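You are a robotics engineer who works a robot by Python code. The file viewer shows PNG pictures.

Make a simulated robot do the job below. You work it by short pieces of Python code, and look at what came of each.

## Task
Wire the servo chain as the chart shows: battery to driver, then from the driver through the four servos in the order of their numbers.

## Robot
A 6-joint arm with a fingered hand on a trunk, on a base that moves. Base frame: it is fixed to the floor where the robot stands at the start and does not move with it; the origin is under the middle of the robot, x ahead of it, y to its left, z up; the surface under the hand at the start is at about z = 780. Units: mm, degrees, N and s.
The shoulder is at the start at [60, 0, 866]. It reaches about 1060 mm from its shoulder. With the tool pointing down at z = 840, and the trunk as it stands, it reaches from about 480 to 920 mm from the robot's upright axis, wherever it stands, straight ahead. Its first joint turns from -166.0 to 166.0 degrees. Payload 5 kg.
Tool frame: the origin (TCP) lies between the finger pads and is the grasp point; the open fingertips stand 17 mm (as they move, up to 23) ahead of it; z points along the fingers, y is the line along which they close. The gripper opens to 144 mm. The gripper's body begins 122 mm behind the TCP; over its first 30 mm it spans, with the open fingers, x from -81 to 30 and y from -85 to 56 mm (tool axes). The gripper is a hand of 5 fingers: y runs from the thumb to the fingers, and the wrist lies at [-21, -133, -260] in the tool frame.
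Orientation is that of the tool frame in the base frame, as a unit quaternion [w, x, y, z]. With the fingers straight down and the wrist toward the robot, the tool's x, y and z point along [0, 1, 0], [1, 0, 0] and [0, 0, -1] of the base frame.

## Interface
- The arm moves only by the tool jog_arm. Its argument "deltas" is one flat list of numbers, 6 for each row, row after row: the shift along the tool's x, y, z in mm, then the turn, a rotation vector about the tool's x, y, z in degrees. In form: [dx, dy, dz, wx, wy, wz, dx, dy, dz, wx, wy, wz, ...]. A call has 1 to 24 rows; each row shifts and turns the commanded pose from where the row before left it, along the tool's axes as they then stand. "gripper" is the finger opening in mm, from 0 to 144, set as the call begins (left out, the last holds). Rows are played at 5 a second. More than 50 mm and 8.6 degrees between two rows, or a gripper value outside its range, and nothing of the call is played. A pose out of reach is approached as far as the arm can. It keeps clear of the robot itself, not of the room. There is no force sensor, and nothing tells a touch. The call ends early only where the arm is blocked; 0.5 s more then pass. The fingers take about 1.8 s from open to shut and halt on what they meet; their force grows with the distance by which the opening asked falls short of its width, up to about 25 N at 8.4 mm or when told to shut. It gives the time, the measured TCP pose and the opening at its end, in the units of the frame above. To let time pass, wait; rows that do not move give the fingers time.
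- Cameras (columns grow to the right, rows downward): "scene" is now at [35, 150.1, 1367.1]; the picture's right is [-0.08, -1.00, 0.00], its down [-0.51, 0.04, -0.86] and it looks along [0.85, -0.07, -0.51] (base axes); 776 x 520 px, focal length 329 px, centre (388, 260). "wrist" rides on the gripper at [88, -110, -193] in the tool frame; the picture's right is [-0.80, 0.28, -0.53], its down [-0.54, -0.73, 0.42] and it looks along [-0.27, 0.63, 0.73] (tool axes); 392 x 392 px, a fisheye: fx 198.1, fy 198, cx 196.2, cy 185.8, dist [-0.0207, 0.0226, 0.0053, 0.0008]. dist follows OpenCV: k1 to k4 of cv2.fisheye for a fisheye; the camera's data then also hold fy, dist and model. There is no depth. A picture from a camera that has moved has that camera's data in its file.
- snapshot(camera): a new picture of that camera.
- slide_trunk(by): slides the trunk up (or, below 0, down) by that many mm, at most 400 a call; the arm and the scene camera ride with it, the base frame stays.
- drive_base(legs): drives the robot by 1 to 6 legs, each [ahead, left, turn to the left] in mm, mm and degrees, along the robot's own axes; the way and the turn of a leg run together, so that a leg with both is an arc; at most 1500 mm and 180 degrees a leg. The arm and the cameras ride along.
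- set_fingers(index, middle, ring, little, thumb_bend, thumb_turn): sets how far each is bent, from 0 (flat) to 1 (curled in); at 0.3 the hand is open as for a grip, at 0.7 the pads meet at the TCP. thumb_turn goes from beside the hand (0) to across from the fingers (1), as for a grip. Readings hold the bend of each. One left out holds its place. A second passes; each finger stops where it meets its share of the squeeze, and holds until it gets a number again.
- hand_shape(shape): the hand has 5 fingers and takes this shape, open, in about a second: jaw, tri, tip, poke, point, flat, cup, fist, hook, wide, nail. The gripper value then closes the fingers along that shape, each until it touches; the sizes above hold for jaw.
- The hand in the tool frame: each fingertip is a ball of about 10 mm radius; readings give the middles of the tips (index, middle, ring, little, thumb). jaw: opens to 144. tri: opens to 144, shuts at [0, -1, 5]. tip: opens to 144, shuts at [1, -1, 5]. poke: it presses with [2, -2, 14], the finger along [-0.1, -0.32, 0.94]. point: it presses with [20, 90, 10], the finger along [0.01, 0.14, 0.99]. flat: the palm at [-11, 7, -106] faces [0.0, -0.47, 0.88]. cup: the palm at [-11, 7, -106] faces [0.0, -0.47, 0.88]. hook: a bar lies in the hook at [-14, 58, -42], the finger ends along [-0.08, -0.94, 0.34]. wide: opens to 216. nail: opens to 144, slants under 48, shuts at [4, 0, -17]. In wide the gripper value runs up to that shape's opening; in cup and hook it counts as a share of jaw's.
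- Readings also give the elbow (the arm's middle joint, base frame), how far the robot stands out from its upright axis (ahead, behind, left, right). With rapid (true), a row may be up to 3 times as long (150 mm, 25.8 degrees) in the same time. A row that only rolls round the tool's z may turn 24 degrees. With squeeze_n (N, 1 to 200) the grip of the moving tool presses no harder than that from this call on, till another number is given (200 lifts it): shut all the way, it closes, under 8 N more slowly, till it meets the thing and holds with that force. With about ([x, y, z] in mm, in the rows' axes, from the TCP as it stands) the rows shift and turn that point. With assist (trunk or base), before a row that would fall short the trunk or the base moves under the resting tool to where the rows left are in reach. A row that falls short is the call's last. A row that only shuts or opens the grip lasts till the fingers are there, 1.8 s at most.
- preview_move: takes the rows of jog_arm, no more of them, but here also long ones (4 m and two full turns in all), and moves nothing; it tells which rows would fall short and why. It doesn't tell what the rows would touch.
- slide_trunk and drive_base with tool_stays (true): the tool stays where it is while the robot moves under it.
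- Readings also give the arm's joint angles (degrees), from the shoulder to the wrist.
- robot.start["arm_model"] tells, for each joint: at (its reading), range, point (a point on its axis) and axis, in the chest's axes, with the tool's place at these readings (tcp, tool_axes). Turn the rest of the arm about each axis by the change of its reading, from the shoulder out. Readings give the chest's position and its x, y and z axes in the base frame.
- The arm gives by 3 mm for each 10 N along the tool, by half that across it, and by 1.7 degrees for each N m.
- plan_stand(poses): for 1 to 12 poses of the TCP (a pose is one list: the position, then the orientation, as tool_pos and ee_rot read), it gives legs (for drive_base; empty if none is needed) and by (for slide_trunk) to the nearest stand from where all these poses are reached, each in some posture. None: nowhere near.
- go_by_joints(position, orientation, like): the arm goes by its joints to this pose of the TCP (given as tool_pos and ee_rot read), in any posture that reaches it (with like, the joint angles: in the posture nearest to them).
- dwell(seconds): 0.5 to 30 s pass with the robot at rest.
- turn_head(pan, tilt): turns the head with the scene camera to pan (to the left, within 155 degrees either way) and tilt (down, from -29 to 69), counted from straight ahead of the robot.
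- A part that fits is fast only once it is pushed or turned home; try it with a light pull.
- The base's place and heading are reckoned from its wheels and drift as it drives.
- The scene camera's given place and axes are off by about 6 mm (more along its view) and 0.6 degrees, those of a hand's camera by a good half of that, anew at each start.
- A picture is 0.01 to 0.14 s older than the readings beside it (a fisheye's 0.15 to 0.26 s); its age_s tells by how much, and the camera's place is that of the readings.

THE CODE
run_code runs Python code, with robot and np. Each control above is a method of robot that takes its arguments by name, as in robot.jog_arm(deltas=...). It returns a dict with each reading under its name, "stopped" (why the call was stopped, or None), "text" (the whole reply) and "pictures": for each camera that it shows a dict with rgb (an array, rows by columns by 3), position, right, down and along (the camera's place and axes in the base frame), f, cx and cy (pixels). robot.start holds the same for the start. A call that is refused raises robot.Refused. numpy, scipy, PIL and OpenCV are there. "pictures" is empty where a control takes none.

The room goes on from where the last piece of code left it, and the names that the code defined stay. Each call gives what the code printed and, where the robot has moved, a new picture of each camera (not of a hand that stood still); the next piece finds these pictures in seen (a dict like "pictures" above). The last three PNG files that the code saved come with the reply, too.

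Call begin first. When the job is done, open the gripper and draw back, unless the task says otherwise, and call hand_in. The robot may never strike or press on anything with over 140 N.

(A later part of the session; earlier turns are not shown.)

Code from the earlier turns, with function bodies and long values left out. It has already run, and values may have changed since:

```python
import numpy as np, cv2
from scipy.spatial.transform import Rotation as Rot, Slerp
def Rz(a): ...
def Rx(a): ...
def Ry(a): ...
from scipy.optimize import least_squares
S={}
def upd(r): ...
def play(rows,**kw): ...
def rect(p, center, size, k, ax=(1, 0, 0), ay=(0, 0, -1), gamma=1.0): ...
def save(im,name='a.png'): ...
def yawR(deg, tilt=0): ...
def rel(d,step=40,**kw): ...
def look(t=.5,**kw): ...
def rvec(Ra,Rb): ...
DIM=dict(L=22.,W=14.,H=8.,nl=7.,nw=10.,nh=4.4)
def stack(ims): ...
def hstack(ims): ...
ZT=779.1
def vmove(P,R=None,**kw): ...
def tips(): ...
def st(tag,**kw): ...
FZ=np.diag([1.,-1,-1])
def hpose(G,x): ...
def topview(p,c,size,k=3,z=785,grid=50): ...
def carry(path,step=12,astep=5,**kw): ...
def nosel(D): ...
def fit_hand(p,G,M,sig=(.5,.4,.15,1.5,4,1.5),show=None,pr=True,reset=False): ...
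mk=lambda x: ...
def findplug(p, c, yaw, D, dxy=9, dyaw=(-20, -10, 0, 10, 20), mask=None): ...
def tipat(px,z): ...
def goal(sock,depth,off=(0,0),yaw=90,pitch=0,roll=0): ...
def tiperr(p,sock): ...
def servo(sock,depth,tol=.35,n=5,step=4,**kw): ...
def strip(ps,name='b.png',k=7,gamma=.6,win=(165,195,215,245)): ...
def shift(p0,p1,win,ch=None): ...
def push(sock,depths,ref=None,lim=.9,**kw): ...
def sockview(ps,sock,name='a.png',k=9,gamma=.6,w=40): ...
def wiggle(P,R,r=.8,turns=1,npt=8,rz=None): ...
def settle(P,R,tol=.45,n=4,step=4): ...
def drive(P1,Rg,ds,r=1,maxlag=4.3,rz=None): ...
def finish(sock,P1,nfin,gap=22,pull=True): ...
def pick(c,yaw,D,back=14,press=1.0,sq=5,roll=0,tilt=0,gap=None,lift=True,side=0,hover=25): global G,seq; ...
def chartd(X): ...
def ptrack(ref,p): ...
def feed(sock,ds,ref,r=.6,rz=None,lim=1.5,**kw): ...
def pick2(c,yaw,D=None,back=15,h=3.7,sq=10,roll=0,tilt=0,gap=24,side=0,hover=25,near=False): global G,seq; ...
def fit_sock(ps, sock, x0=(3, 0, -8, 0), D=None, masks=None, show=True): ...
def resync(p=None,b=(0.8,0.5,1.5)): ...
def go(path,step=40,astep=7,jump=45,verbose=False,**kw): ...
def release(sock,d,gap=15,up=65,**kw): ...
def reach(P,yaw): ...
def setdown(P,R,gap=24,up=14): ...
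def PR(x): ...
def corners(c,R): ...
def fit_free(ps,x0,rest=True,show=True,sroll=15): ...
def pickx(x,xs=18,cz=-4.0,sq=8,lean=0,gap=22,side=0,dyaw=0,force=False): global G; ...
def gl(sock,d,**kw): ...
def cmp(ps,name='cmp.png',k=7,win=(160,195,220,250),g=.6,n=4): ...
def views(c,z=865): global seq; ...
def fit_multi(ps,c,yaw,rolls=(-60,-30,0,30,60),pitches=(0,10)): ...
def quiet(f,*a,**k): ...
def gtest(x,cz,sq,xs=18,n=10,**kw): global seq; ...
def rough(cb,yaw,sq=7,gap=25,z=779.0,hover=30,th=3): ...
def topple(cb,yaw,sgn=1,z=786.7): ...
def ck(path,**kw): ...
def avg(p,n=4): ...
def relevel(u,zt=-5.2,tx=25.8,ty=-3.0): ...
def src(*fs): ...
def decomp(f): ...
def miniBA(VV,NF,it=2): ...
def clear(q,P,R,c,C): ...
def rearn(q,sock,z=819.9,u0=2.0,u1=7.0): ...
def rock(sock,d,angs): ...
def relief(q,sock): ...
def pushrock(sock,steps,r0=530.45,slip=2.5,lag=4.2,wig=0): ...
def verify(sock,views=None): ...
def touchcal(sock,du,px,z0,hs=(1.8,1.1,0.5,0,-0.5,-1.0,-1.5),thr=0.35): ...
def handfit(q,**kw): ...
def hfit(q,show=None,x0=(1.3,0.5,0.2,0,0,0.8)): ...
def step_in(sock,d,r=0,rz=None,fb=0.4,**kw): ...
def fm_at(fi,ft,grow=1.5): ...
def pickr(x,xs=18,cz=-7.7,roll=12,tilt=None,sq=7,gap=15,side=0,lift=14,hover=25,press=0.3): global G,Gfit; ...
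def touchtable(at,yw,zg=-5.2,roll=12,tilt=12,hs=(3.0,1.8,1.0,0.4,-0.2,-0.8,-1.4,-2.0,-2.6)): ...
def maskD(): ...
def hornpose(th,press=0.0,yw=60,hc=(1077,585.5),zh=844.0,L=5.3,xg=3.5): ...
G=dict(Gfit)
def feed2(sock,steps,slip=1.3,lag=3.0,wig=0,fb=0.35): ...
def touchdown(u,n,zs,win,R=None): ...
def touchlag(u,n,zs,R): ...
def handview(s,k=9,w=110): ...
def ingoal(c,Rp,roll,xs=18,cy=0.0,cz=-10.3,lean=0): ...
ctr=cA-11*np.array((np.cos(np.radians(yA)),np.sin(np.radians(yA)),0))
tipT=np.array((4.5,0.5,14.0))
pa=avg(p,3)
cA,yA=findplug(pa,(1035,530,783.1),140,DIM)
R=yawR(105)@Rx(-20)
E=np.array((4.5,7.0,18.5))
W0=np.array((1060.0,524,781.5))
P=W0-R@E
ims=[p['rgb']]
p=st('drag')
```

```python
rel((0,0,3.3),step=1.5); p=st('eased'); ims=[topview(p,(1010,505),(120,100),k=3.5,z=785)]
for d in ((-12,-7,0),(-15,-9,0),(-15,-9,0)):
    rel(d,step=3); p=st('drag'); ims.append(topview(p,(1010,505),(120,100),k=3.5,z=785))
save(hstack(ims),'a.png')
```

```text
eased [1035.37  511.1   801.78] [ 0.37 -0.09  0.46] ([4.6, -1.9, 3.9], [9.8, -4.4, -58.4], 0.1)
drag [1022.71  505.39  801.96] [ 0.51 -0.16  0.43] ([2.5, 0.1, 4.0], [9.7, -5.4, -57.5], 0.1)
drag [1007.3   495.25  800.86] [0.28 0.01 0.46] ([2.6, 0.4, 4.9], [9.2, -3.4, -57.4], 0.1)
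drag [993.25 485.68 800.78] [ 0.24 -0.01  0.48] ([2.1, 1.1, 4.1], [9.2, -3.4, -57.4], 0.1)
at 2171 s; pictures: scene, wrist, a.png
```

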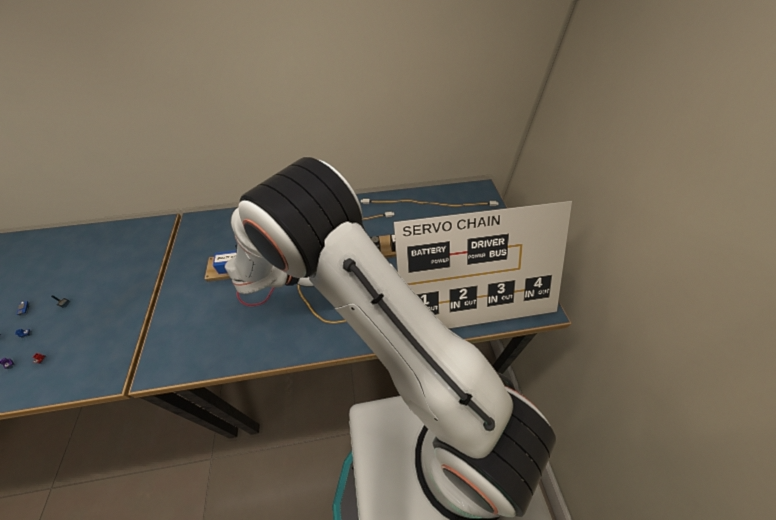

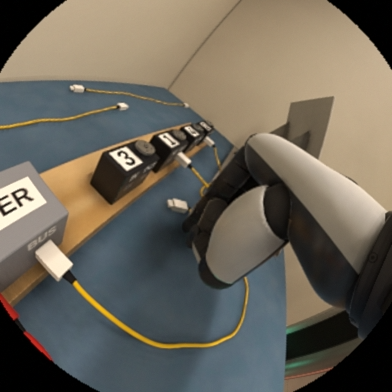

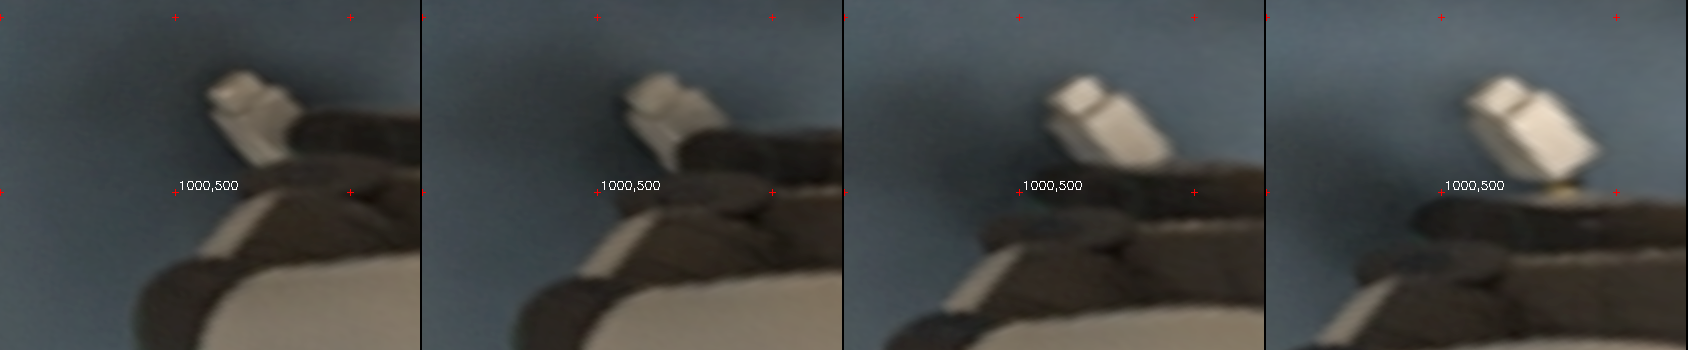

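```python
rel((0,0,15),step=5); p=st('up'); S['bias']=p['Pv']-S['cmd'][0]
cA,yA=findplug(avg(p,2),(1020,524,783.1),125,DIM,mask=None)
def rake(c,yaw,dist,hy=None,back=13,lat=20.5,step=4):
    a=np.radians(yaw); ax=np.array((np.cos(a),np.sin(a),0)); rt=np.array((np.sin(a),-np.cos(a),0))
    R=yawR(hy or yaw-10)@Rx(-15); Bc=np.array((4.6,0.4,4.2))
    W=np.array((c[0],c[1],0))-back*ax+lat*rt+(0,0,ZT+13.0); P=W-R@Bc
    if not go([(P+(0,0,20)-S['bias'],R)],step=15): return
    p=st('hov'); S['bias']=p['Pv']-S['cmd'][0]
    vmove(P,R,step=3); p=st('down'); print('err',(p['Pv']-P).round(1))
    if p['Pv'][2]-P[2]>2.5: print('blocked'); rel((0,0,10)); return
    ims=[]
    for k in range(int(dist/15)):
        rel(-15*rt,step=step); p=st('rake'); ims.append(topview(p,(W-rt*(15*k+30))[:2],(90,90),k=3.5,z=785))
    save(hstack(ims),'a.png'); return p
p=rake(cA,yA,45)
```

```text
up [992.14 484.98 815.14] [0.25 0.03 0.47] ([2.1, 1.1, 4.1], [9.2, -3.4, -57.4], 0.1)
coarse [9.100e-01 1.022e+03 5.240e+02 1.350e+02]
fit [1020.94  524.31  783.1   130.78] rms 6.5
hov [1046.64  524.39  817.1 ] [-0.02 -0.12  0.36] ([2.1, 1.1, 4.1], [9.2, -3.4, -57.4], 0.1)
down [1046.25  523.74  795.54] [-0.09 -0.02  0.35] ([2.1, 1.1, 4.1], [9.2, -3.4, -57.4], 0.1)
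err [ 0.2  0.6 -0.5]
rake [1034.54  513.43  795.35] [ 0.02 -0.11  0.36] ([3.5, 0.8, 3.2], [9.2, -3.4, -57.4], 0.1)
rake [1024.24  503.51  795.68] [-0.02 -0.12  0.36] ([4.5, 0.0, 4.0], [9.2, -3.4, -57.4], 0.1)
rake [1012.21  492.41  795.57] [0.   0.01 0.4 ] ([3.8, 1.3, 5.5], [9.2, -3.4, -57.4], 0.1)
at 2182 s; pictures: scene, wrist, a.png
```

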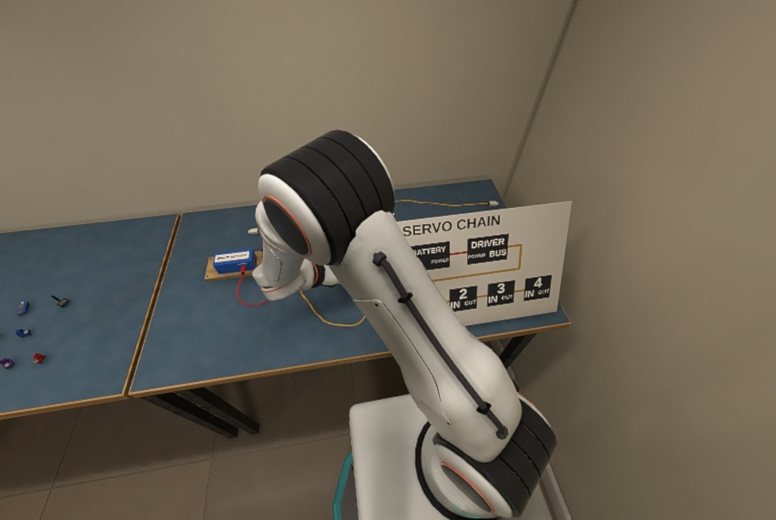

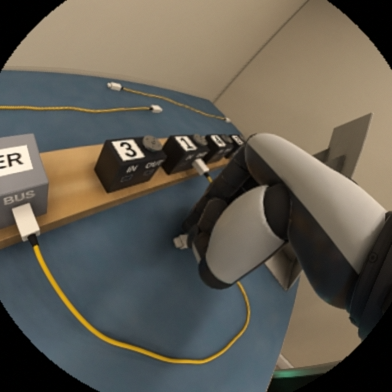

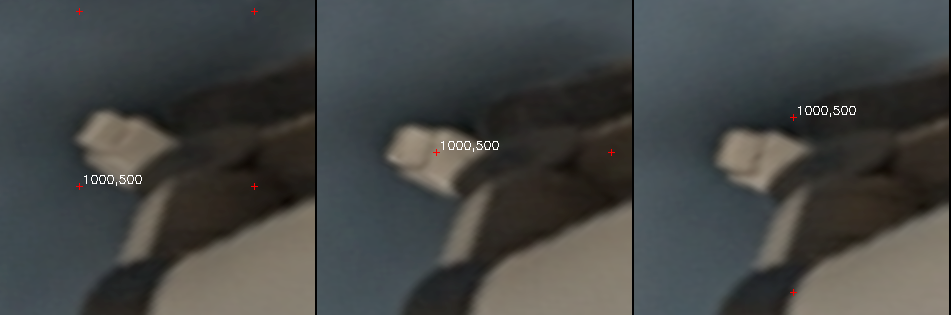

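```python
rel((4,4,0),step=3); rel((0,0,20),step=6)
print(go([(np.array((1060,530,885))-S['bias'],yawR(125))],step=25))
p=st('v'); S['bias']=p['Pv']-S['cmd'][0]; pa=avg(p,3)
cA,yA=findplug(pa,(989,489,783.1),165,DIM)
save(topview(pa,(990,470),(240,220),k=4,z=783),'a.png')
```

```text
True
v [1060.68  529.63  886.27] [0.21 0.35 0.58] ([3.8, 1.3, 5.5], [9.2, -3.4, -57.4], 0.1)
coarse [9.600e-01 9.905e+02 4.880e+02 1.650e+02]
fit [990.49 488.72 783.1  161.1 ] rms 6.9
at 2186 s; pictures: scene, wrist, a.png
```

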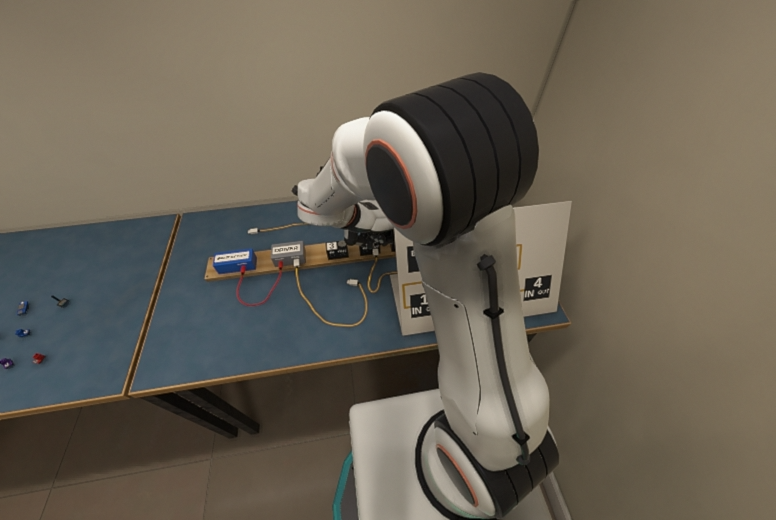

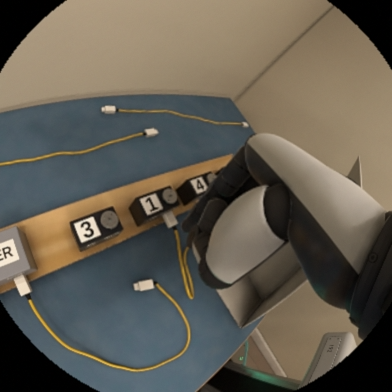

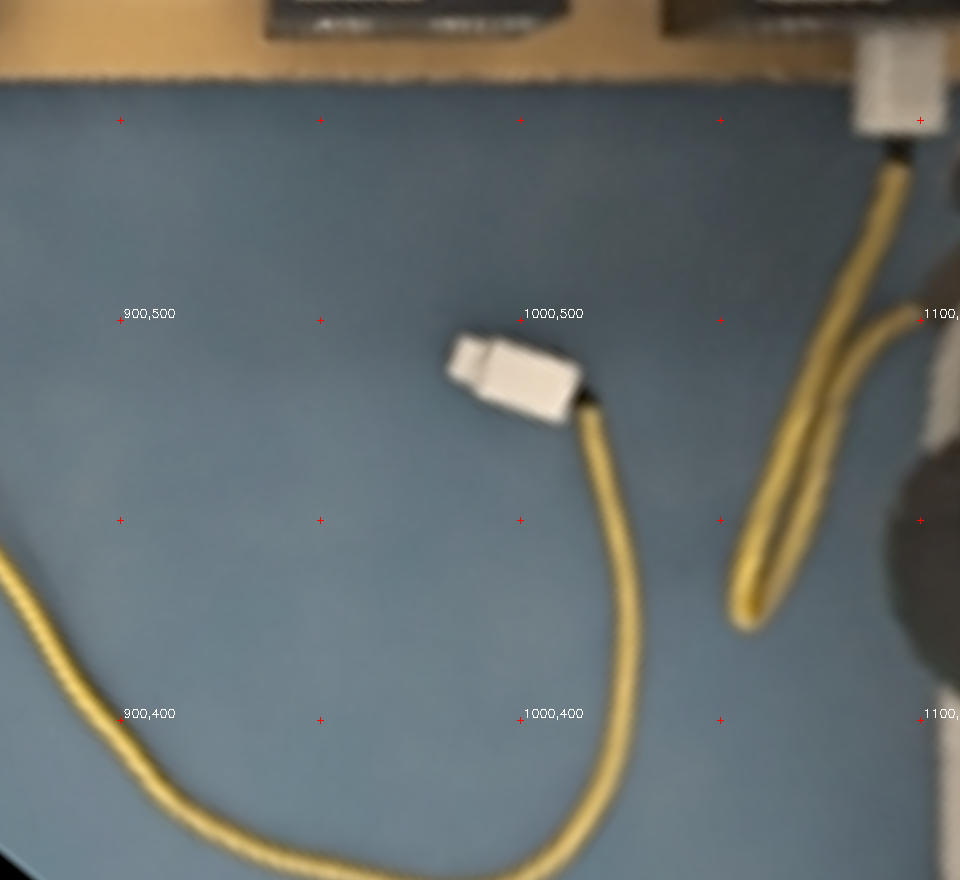

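```python
p=rake(cA,yA-12,30,hy=130,back=17.5,lat=22.5)
rel((3,4,0),step=3); rel((0,0,20),step=6)
print(go([(np.array((1050,505,885))-S['bias'],yawR(125))],step=25))
r=robot.hand_shape(shape='nail'); upd(r); play([[0]*6],gripper=23,squeeze_n=200)
p=st('v'); S['bias']=p['Pv']-S['cmd'][0]; pa=avg(p,3)
cA,yA=findplug(pa,(980,466,783.1),150,DIM,dxy=14)
save(topview(pa,(990,470),(240,220),k=3,z=783),'a.png')
```

```text
hov [1017.85  494.67  815.49] [0.19 0.15 0.57] ([3.8, 1.3, 5.5], [9.2, -3.4, -57.4], 0.1)
down [1019.71  494.31  796.11] [0.21 0.12 0.56] ([3.8, 1.3, 5.5], [9.2, -3.4, -57.4], 0.1)
err [ 0.8 -0.3  0.1]
rake [1012.01  481.73  795.82] [0.26 0.1  0.55] ([3.8, 1.3, 5.5], [9.2, -3.4, -57.4], 0.1)
rake [1004.93  467.77  795.3 ] [0.27 0.17 0.62] ([3.8, 1.3, 5.5], [9.2, -3.4, -57.4], 0.1)
True
v [1052.02  504.96  886.  ] [0.26 0.32 0.81] ([3.2, 22.0, -16.8], [2.8, -23.1, -17.6], 22.7)
coarse [9.70e-01 9.82e+02 4.72e+02 1.50e+02]
fit [981.54 471.87 783.1  152.4 ] rms 6.6
at 2202 s; pictures: scene, wrist, a.png
```

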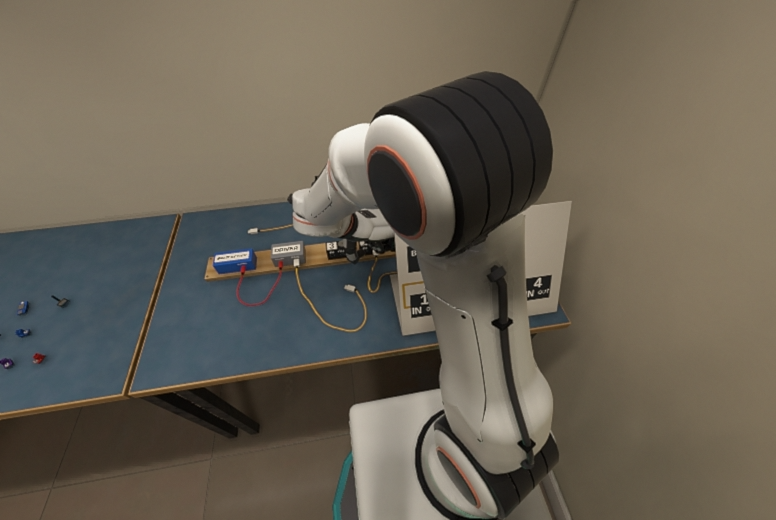

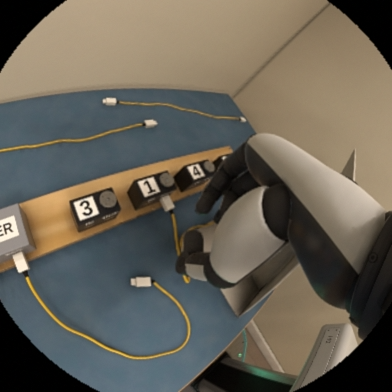

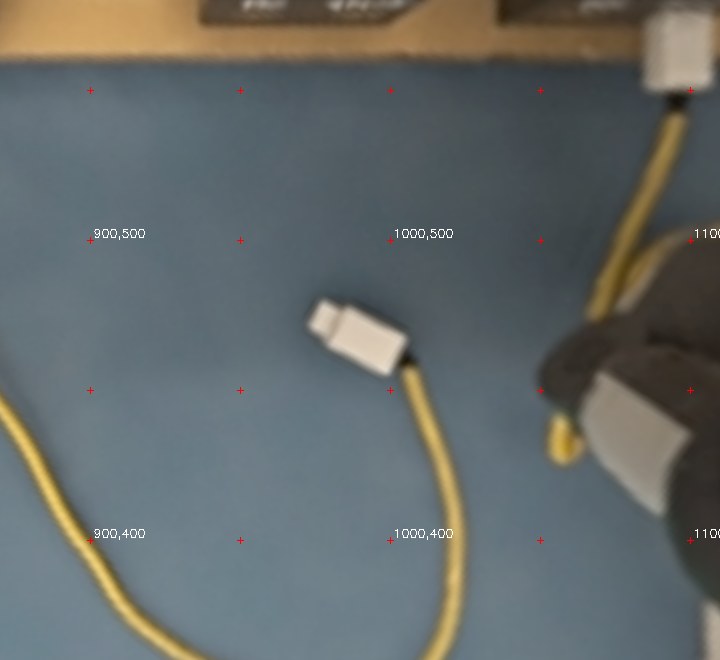

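```python
SH=[]; seq=[]
print(go([(np.array((1000,470,840))-S['bias'],yawR(150))],step=25))
print(pick(cA,yA,DIM,back=14,press=0.7,sq=6,gap=23))
save(stack(SH[-3:]),'f.png'); print(G['c'],G['x'],G['tip'],G['px'])
```

```text
True
pre [998.83 464.13 785.51] [0.11 0.   0.71] ([3.2, 22.0, -16.8], [2.8, -23.1, -17.6], 22.7)
fit [981.82 471.87 783.1  152.75] rms 4.7
down [1001.69  464.14  774.68] [0.33 0.05 0.41] ([3.6, 21.2, -15.9], [2.8, -23.1, -17.6], 23.2)
fit [981.83 471.93 783.1  152.82] rms 4.8
shut [1001.39  463.94  774.61] [0.29 0.01 0.86] ([5.5, 14.4, -15.6], [2.4, -16.4, -18.7], 9.8)
fit [982.19 471.82 783.1  157.16] rms 4.8
grip [20.72 -1.44 -8.45] yaw in hand -3.5
  hand [ 0.07  0.01  0.09 -0.75  1.36 -0.36] tip [27.69 -1.69 -8.03] px [179.06 214.76] [184.39 217.58] rms 4.5 con 128
up [1001.64  463.78  777.51] [ 0.26 -0.02  0.87] ([5.5, 14.4, -15.6], [2.4, -16.4, -18.7], 9.7)
  hand [ 0.12  0.55  0.08 -0.97  0.58 -0.29] tip [27.76 -2.25 -8.3 ] px [178.95 215.06] [184.26 217.9 ] rms 4.4 con 128
up [1000.96  463.5   791.  ] [ 0.18 -0.04  0.83] ([5.5, 14.4, -15.6], [2.4, -16.4, -18.7], 9.7)
  hand [ 0.19  0.63  0.1  -1.18 -0.09  0.07] tip [27.87 -2.46 -8.57] px [178.92 215.08] [184.22 217.92] rms 4.6 con 126
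True
[20.72267459 -1.43881375 -8.45180716] [ 0.18948205  0.63199698  0.09778284 -1.18433683 -0.09127031  0.06553448] [27.86958473 -2.45582242 -8.57128864] [178.91904402 215.08171831]
at 2213 s; pictures: scene, wrist, f.png
```

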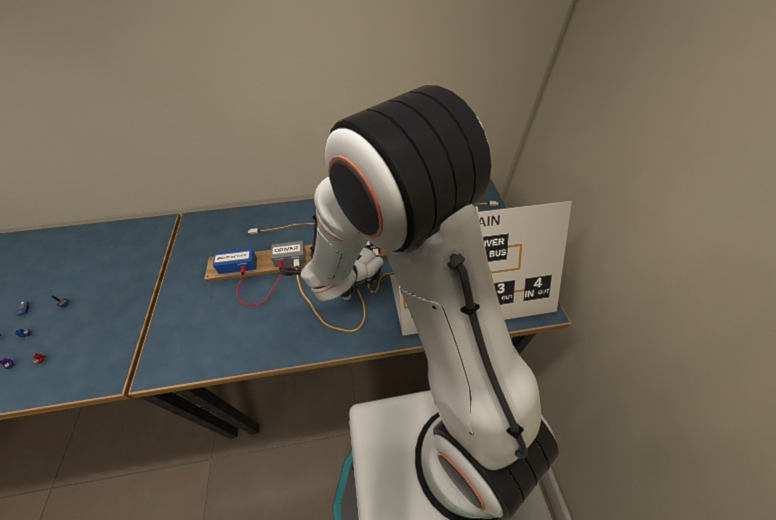

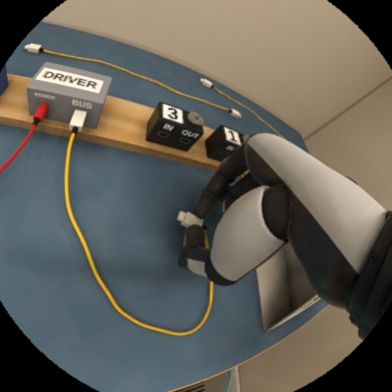

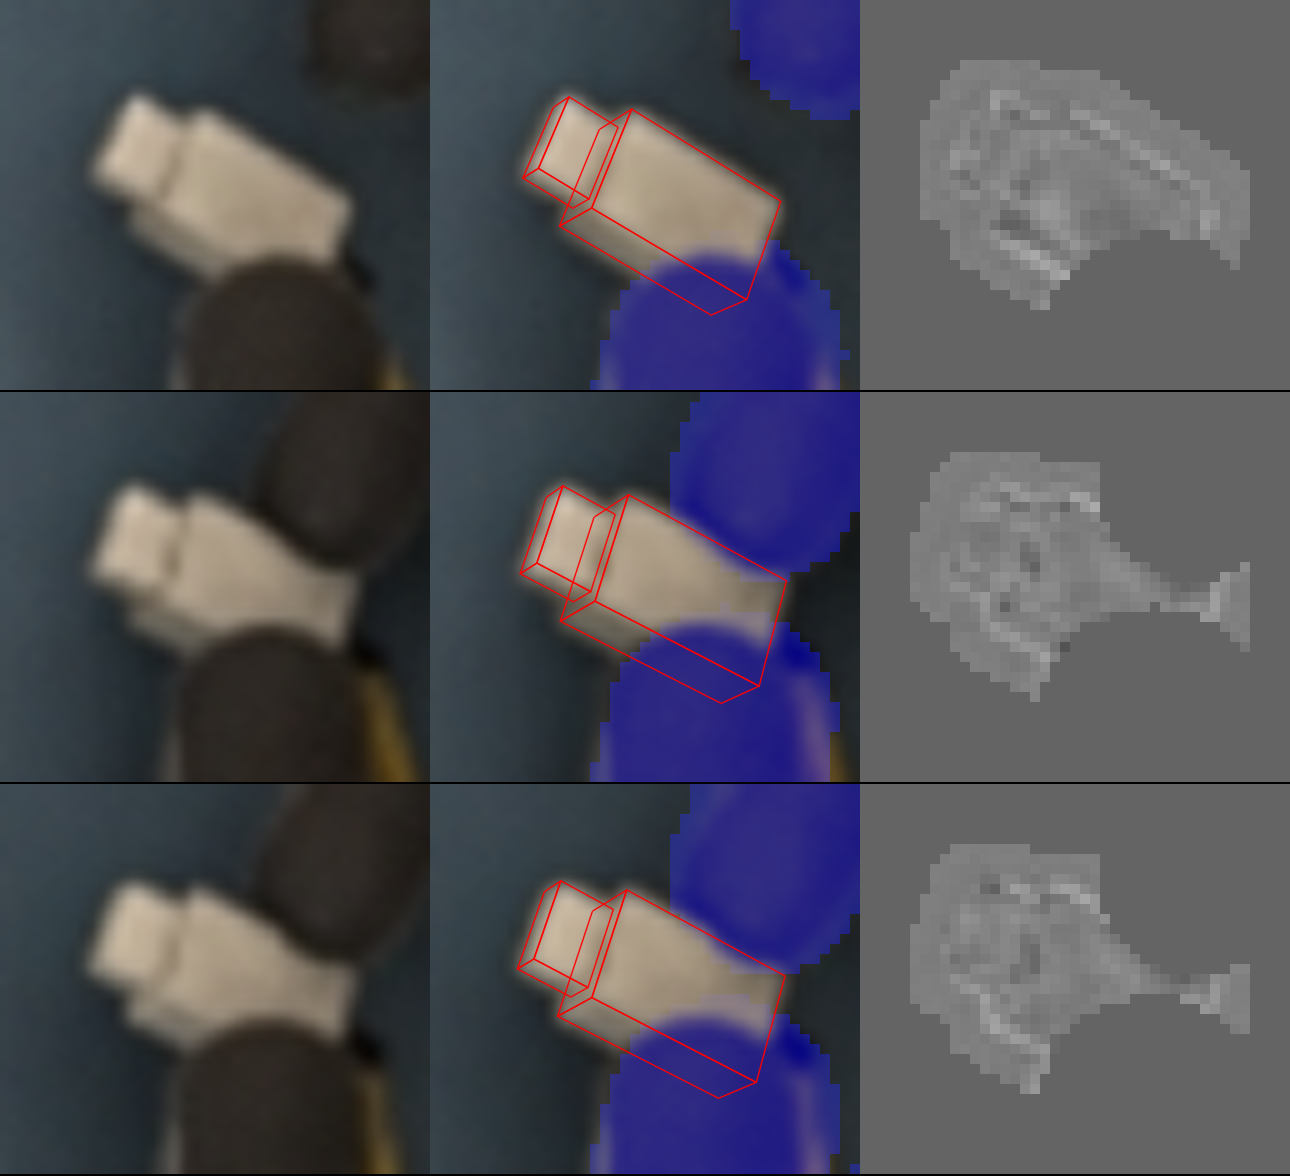

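```python
Ch,Rh=hpose(G,G['x']); print(Ch.round(2),np.degrees(Rot.from_matrix(FZ.T@Rh).as_rotvec()).round(1))
Ch=np.array((20.9,-2.0,-8.45)); Rh=FZ@Rz(3.5); 
def onhorn(th,psi=160,L=8.5,hc=(982,585.5),dz=0.0,back=15.5):
    Rp=Rz(psi); K=np.array((hc[0],hc[1],848.0+dz))+np.sign(-th or 1)*L*Rp[:,1]   # Rp[:,1] = left = thumb side
    Kh=Ch-back*Rh[:,0]
    R=Rp@Rx(th)@Rh.T
    return K-R@Kh,R
P,R=onhorn(0); print(P, (R@Rh)[:,0].round(2), R[:,1].round(2)); P2,R2=onhorn(-22); print(P2,R2[:,1].round(2), np.abs(R2-yawR(156.5)@Rx(-22)).max())
print(ck([(np.array((1000,480,880))-S['bias'],R),(P+(0,0,25)-S['bias'],R),(P-S['bias'],R),(P2-S['bias'],R2)]))
S['th']=5
print(carry([((1001,465,850),yawR(153)),((995,520,875),R),(P+(0,0,14),R)],step=12,squeeze_n=7))
p=st('hov'); S['bias']=p['Pv']-S['cmd'][0]; print(p['nf'])
fit_hand(p,G,G['M'])
im=rect(avg(p,3),(975,580,844),(90,70),10,ay=(0,-1,0),gamma=0.7)
cv2.circle(im,(int((982-930)*10),int((615-585.5)*10)),115,(255,0,0),1); save(im,'a.png')
```

```text
[20.88 -2.01 -8.57] [-0.9 -0.   3.6]
[984.49164685 576.31418955 839.55      ] [-0.94  0.34  0.  ] [0.4  0.92 0.  ]
[985.55634606 579.23942659 840.43514621] [0.37 0.85 0.37] 0.022869185428169354
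(True, ['[1000.  478.  875.] q [-28.  13. 131. -79.  35. 103.] err 0.0 jump 14', '  [985. 575. 859.] q [-24.  26. 114. -73.  34.  94.] err 0.0 jump 9', '  [985. 575. 834.] q [-24.  29. 114. -78.  33. 100.] err 0.0 jump 6', '  [986. 578. 835.] q [ -32.   32.  123. -123.   56.  139.] err 0.0 jump 27', "  {'table': (80, 'knuckles'), 'board': (16, 'knuckles'), 'wall': (219, 'knuckles'), 'rwall': (328, 'upper'), 'chart': (39, 'palm')} True"])
True
hov [984.93 576.08 852.66] [0.51 0.1  0.58] ([5.5, 14.4, -15.6], [2.4, -16.4, -18.7], 8.8)
4
  hand [ 1.56  1.34  0.07 -5.03  6.    0.52] tip [28.66 -3.02 -6.35] px [177.24 215.74] [182.81 218.33] rms 17.5 con 75
at 2218 s; pictures: scene, wrist, a.png
```

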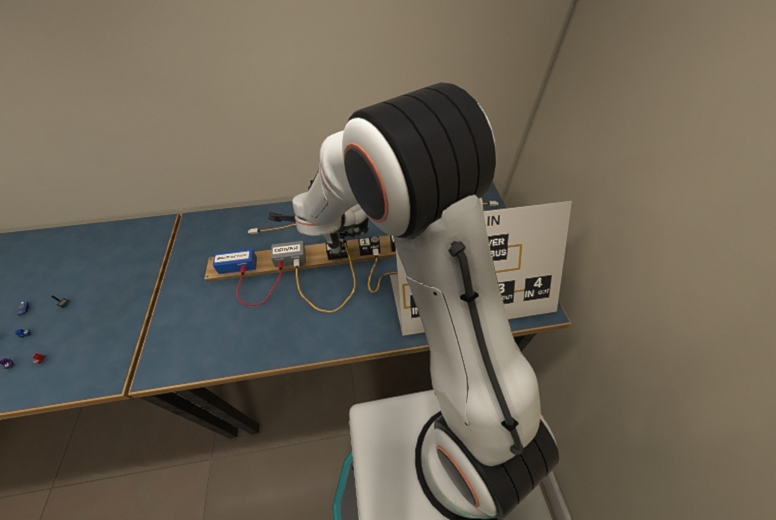

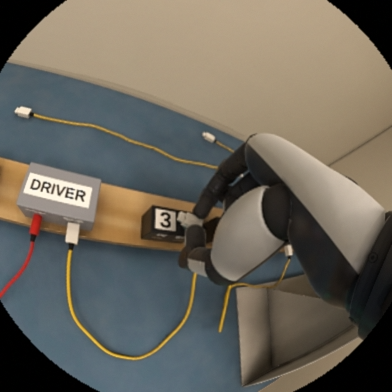

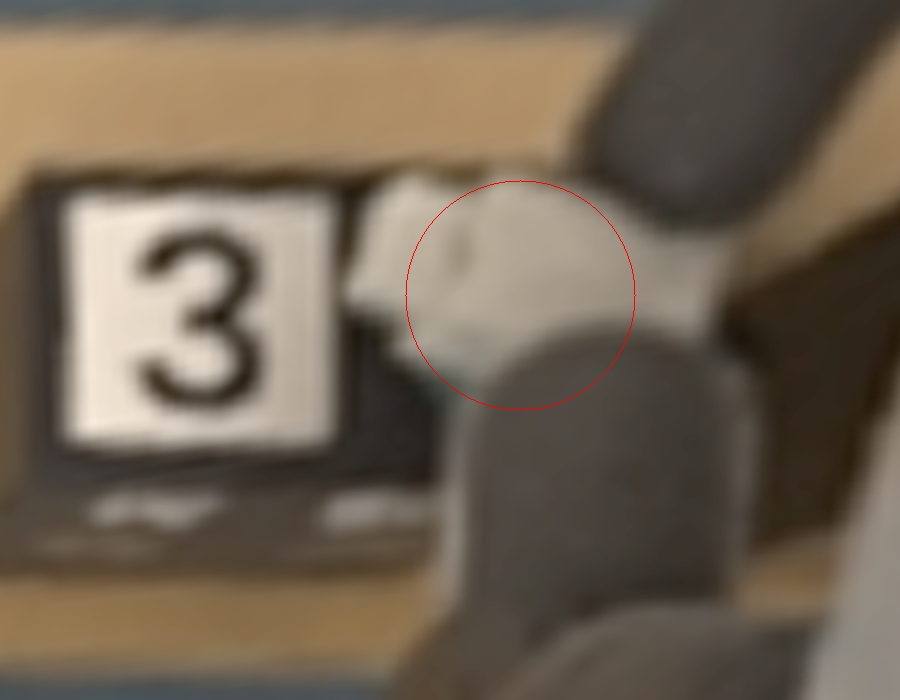

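```python
im=rect(pa,(975,580,844),(70,50),8,ay=(0,-1,0),gamma=0.7)
cv2.circle(im,(int((982-940)*8),int((605-585.5)*8)),92,(255,0,0),1); save(im,'a.png')
def zoom(p,k=7,w=56,c=(186,220),g=0.65):
    x0,y0=int(c[0]-w/2),int(c[1]-w/2)
    return cv2.resize((255*(p['rgb'][y0:y0+w,x0:x0+w]/255.)**g).astype(np.uint8),None,fx=k,fy=k,interpolation=cv2.INTER_CUBIC)
ims=[zoom(p)]
p=settle(P+(0,0,3),R,tol=0.4,n=4,step=2); ims.append(zoom(p))
print(p['Pv']-P, rvec(p['Rv'],R))
for dz in (1.2,0.4,-0.4):
    vmove(P+(0,0,dz),R,step=1); p=look(); print(dz,(p['Pv']-P).round(2),tips()); 
ims.append(zoom(p))
save(hstack(ims),'b.png')
```

```text
[-0.11454244  0.26425239  2.96314853] [0.59727916 0.11251388 0.61575396]
1.2 [0.94 0.68 1.03] ([5.5, 14.4, -15.6], [3.6, -16.8, -18.2], 9.8)
0.4 [0.92 0.65 1.03] ([5.5, 14.4, -15.6], [3.6, -16.8, -18.2], 9.8)
-0.4 [0.2  0.38 1.31] ([4.7, 13.4, -17.5], [3.6, -16.8, -18.2], 10.2)
at 2225 s; pictures: scene, wrist, a.png, b.png
```

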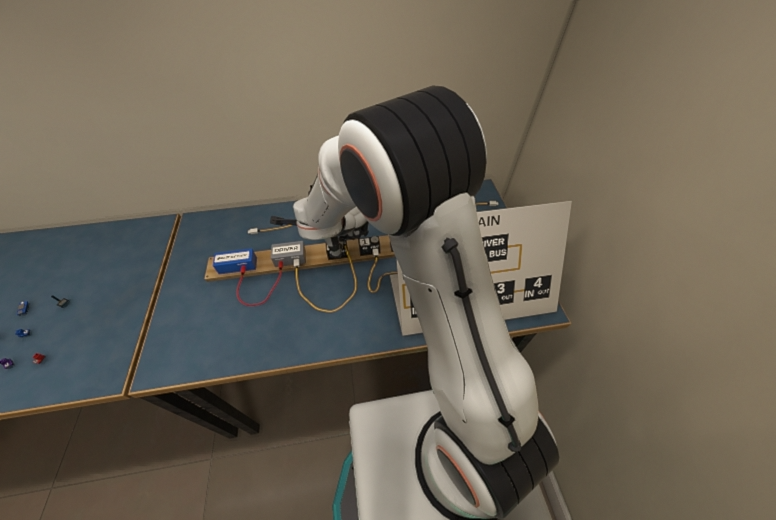

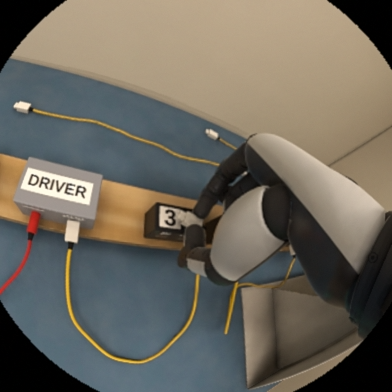

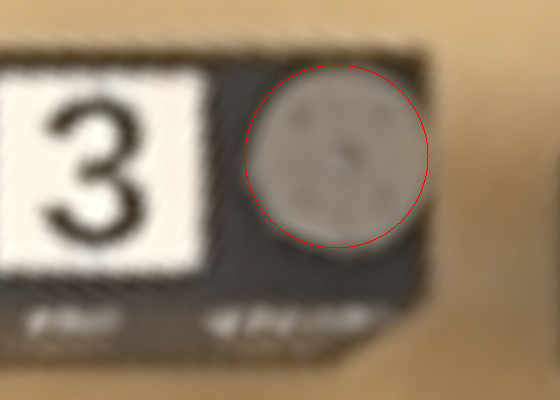

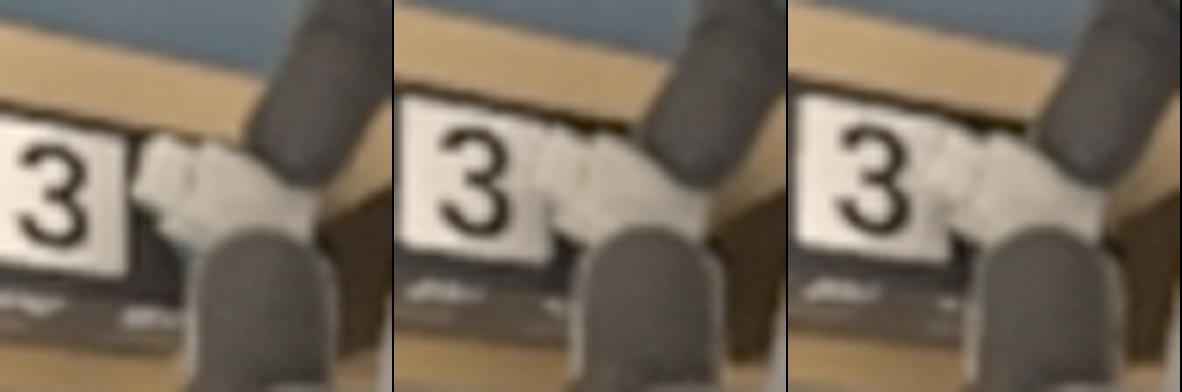

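```python
vmove(P+(0,0,0.6),R,step=1); p=look(); print((p['Pv']-P).round(2),tips()); ims=[zoom(p)]
play([[0]*6],gripper=14); p=look(); print((p['Pv']-P).round(2),tips()); ims.append(zoom(p))
save(hstack(ims),'b.png')
```

```text
[0.13 0.18 1.3 ] ([5.1, 14.2, -16.5], [3.6, -16.8, -18.2], 10.1)
[0.13 0.13 1.22] ([4.6, 15.9, -17.1], [3.2, -18.5, -18.2], 13.4)
at 2227 s; pictures: scene, wrist, b.png
```

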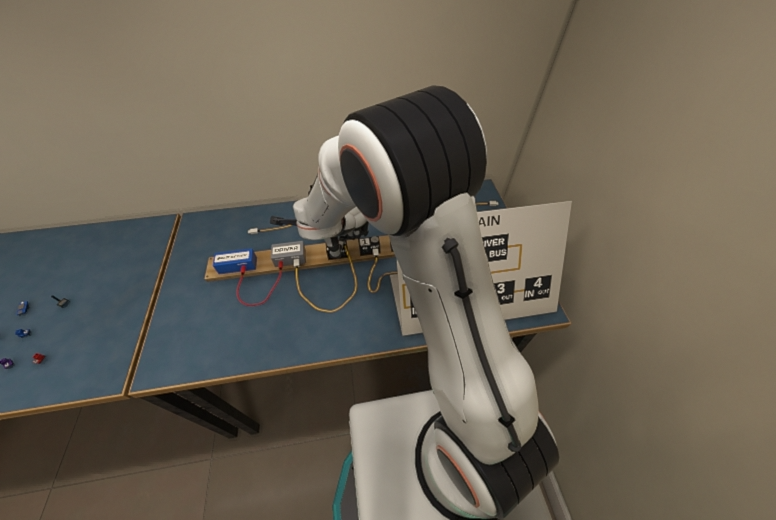

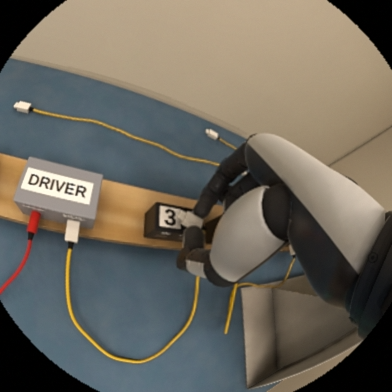

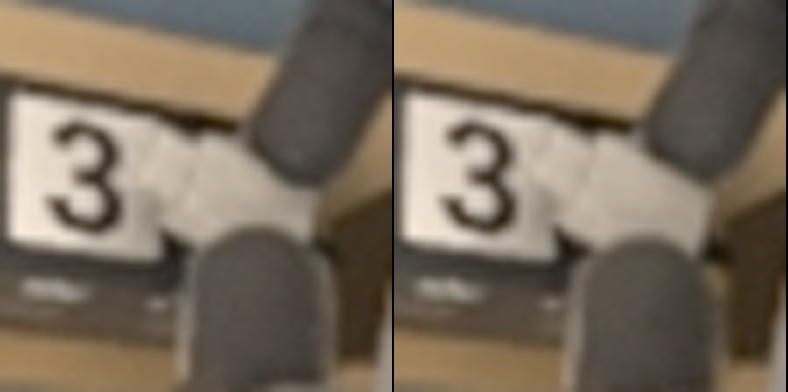

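```python
ims=[]
for th in (-4,-8,-12,-16,-20,-23):
    P,R=onhorn(th,dz=0.8); vmove(P,R,step=1.5,astep=2); p=look(); e=p['Pv']-P
    S['bias']=S['bias']+0.7*e
    print(th,e.round(2),rvec(p['Rv'],R).round(1),p['nf'],tips()); ims.append(zoom(p,k=6))
save(stack([hstack(ims[:3]),hstack(ims[3:])]),'b.png')
```

```text
-4 [ 0.71 -0.41  0.48] [ 0.  -0.1  0.6] 5 ([4.5, 15.5, -15.8], [3.2, -18.5, -18.2], 13.5)
-8 [-0.04 -0.63 -0.06] [0.2 0.  0.7] 4 ([4.5, 15.5, -15.8], [3.2, -18.5, -18.2], 13.5)
-12 [-0.08 -0.41  0.06] [0.2 0.  0.7] 5 ([4.5, 15.5, -15.8], [3.2, -18.5, -18.2], 13.5)
-16 [-0.13 -0.03 -0.95] [0.4 0.2 0.8] 4 ([4.5, 15.5, -15.8], [3.2, -18.5, -18.2], 13.5)
-20 [-1.35 -0.02  0.06] [0.3 0.2 0.7] 4 ([4.5, 15.5, -15.8], [3.2, -18.5, -18.2], 13.5)
-23 [-0.33 -0.31 -0.24] [ 0.2 -0.   0.8] 4 ([4.5, 15.5, -15.8], [3.2, -18.5, -18.2], 13.5)
at 2235 s; pictures: scene, wrist, b.png
```

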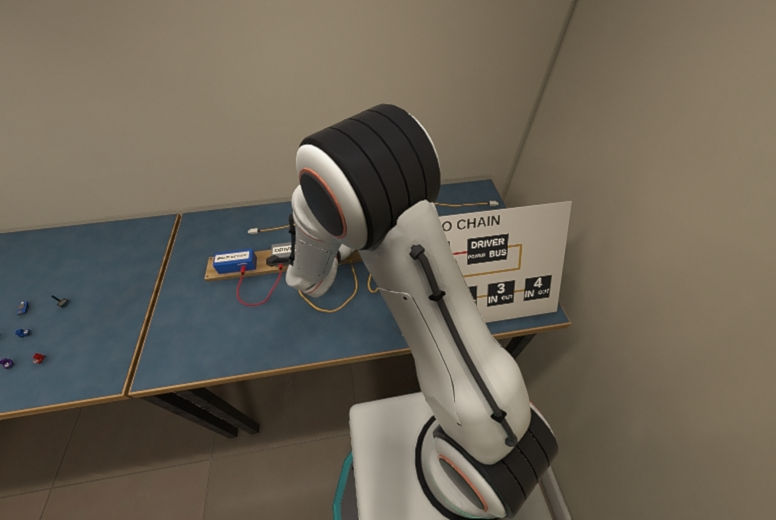

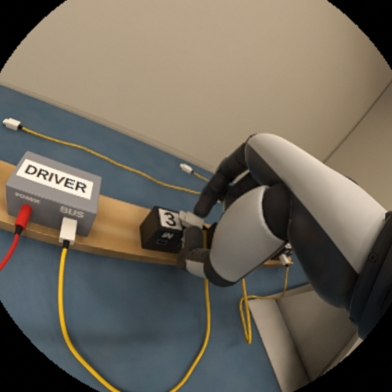

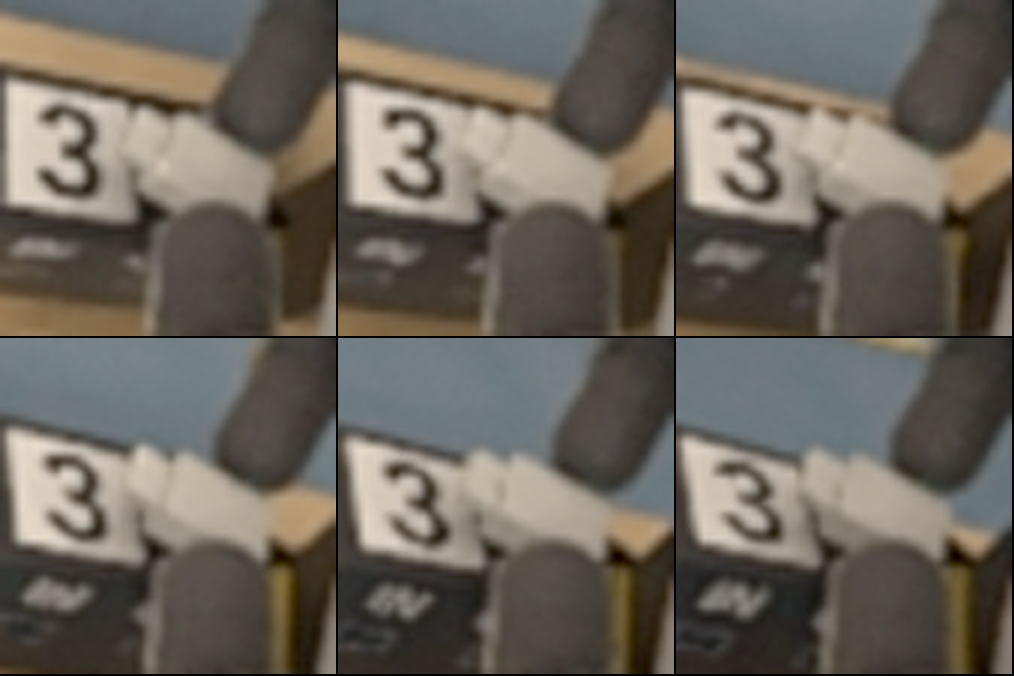

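```python
ims=[zoom(avg(p,3))]
print('plug in hand if unmoved', (p['Rv'].T@(P+R@Ch-(0,0,0.8)-p['Pv'])).round(2))
play([[0]*6],gripper=0,squeeze_n=3); p=look(); print((p['Pv']-P).round(2),tips()); ims.append(zoom(avg(p,3)))
play([[0]*6],gripper=0,squeeze_n=7); p=look(); print((p['Pv']-P).round(2),tips()); ims.append(zoom(avg(p,3)))
rel((0,0,3),step=1.5); p=look(); print((p['Pv']-P).round(2),tips()); ims.append(zoom(avg(p,3)))
save(stack([hstack(ims[:2]),hstack(ims[2:])]),'b.png')
```

```text
plug in hand if unmoved [20.77 -1.54 -7.65]
[-0.4  -0.28 -0.34] ([4.1, 14.4, -16.5], [2.5, -17.1, -17.7], 11.3)
[-0.42 -0.24 -0.28] ([4.4, 15.0, -15.8], [3.7, -15.5, -18.0], 10.0)
[-0.19  0.07  3.52] ([4.4, 15.0, -15.8], [3.7, -15.5, -18.0], 9.9)
at 2239 s; pictures: scene, wrist, b.png
```

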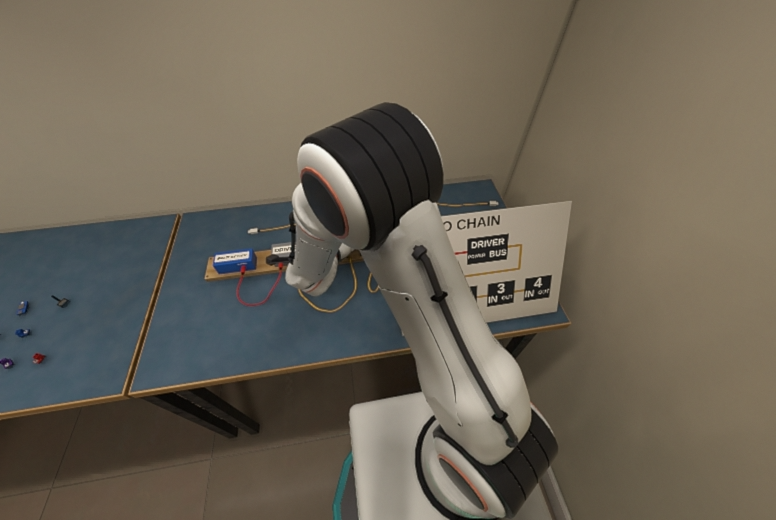

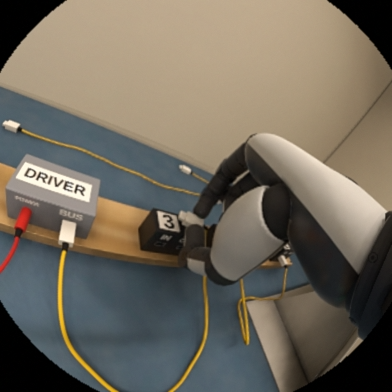

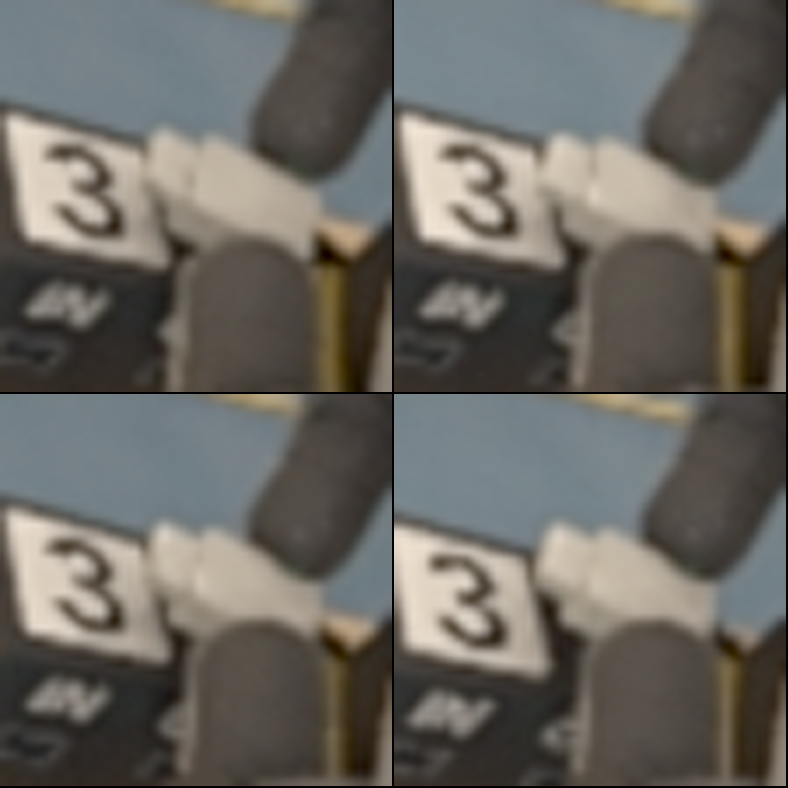

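```python
rel((0,0,12),step=4)
Rv_=yawR(140)@Rx(-20)
print(carry([((985,540,862),yawR(150)@Rx(-22)),((990,485,835),Rv_)],step=10))
p=st('fit'); S['bias']=p['Pv']-S['cmd'][0]; q=avg(p,5)
def mkfit(c,roll,yaw=3.5,pitch=0):
    Rn=Rx(-roll)@FZ@Rz(yaw)@Ry(pitch); c=np.array(c,float)
    return dict(c=c,R=Rn,D=DIM,K=c-Rn[:,0]*15.5,x=np.zeros(6),M=maskD())
def rpy(Rh):
    # roll, yaw, pitch of plug in the hand, as in mkfit
    f=lambda x: Rot.from_matrix((Rx(-x[0])@FZ@Rz(x[1])@Ry(x[2])).T@Rh).as_rotvec()
    return least_squares(f,[0,0,0]).x
SH=[]
for r0 in (-23,-15,-8):
    Gfit=mkfit((20.7,-1.7,-8.2),r0)
    c_,R_=fit_hand(q,Gfit,Gfit['M'],sig=(1,.6,.6,15,8,5),show=SH); print(r0,c_.round(2),rpy(R_).round(1))
save(stack(SH[:2]),'f.png')
```

```text
True
fit [991.41 484.65 834.9 ] [-0.12  0.01  0.88] ([4.2, 15.1, -14.5], [4.9, -15.8, -17.4], 9.3)
  hand [-0.3   0.13  1.08 -7.72  1.13 -3.66] tip [27.42 -0.56 -8.51] px [179.8  213.93] [185.   217.05] rms 5.8 con 81
-23 [20.42 -0.55 -8.62] [-15.2  -0.1   0.9]
  hand [-0.18  0.21  1.17  0.28  0.72 -3.41] tip [27.54 -0.78 -8.87] px [179.8  213.93] [185.   217.05] rms 5.8 con 81
-15 [20.54 -0.75 -8.96] [-15.3   0.1   0.7]
  hand [-0.27 -0.05  1.01  7.22  0.97 -3.49] tip [27.46 -0.65 -8.6 ] px [179.78 213.95] [185.   217.05] rms 5.8 con 81
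-8 [20.46 -0.62 -8.74] [-15.2  -0.1   1.2]
at 2244 s; pictures: scene, wrist, f.png
```

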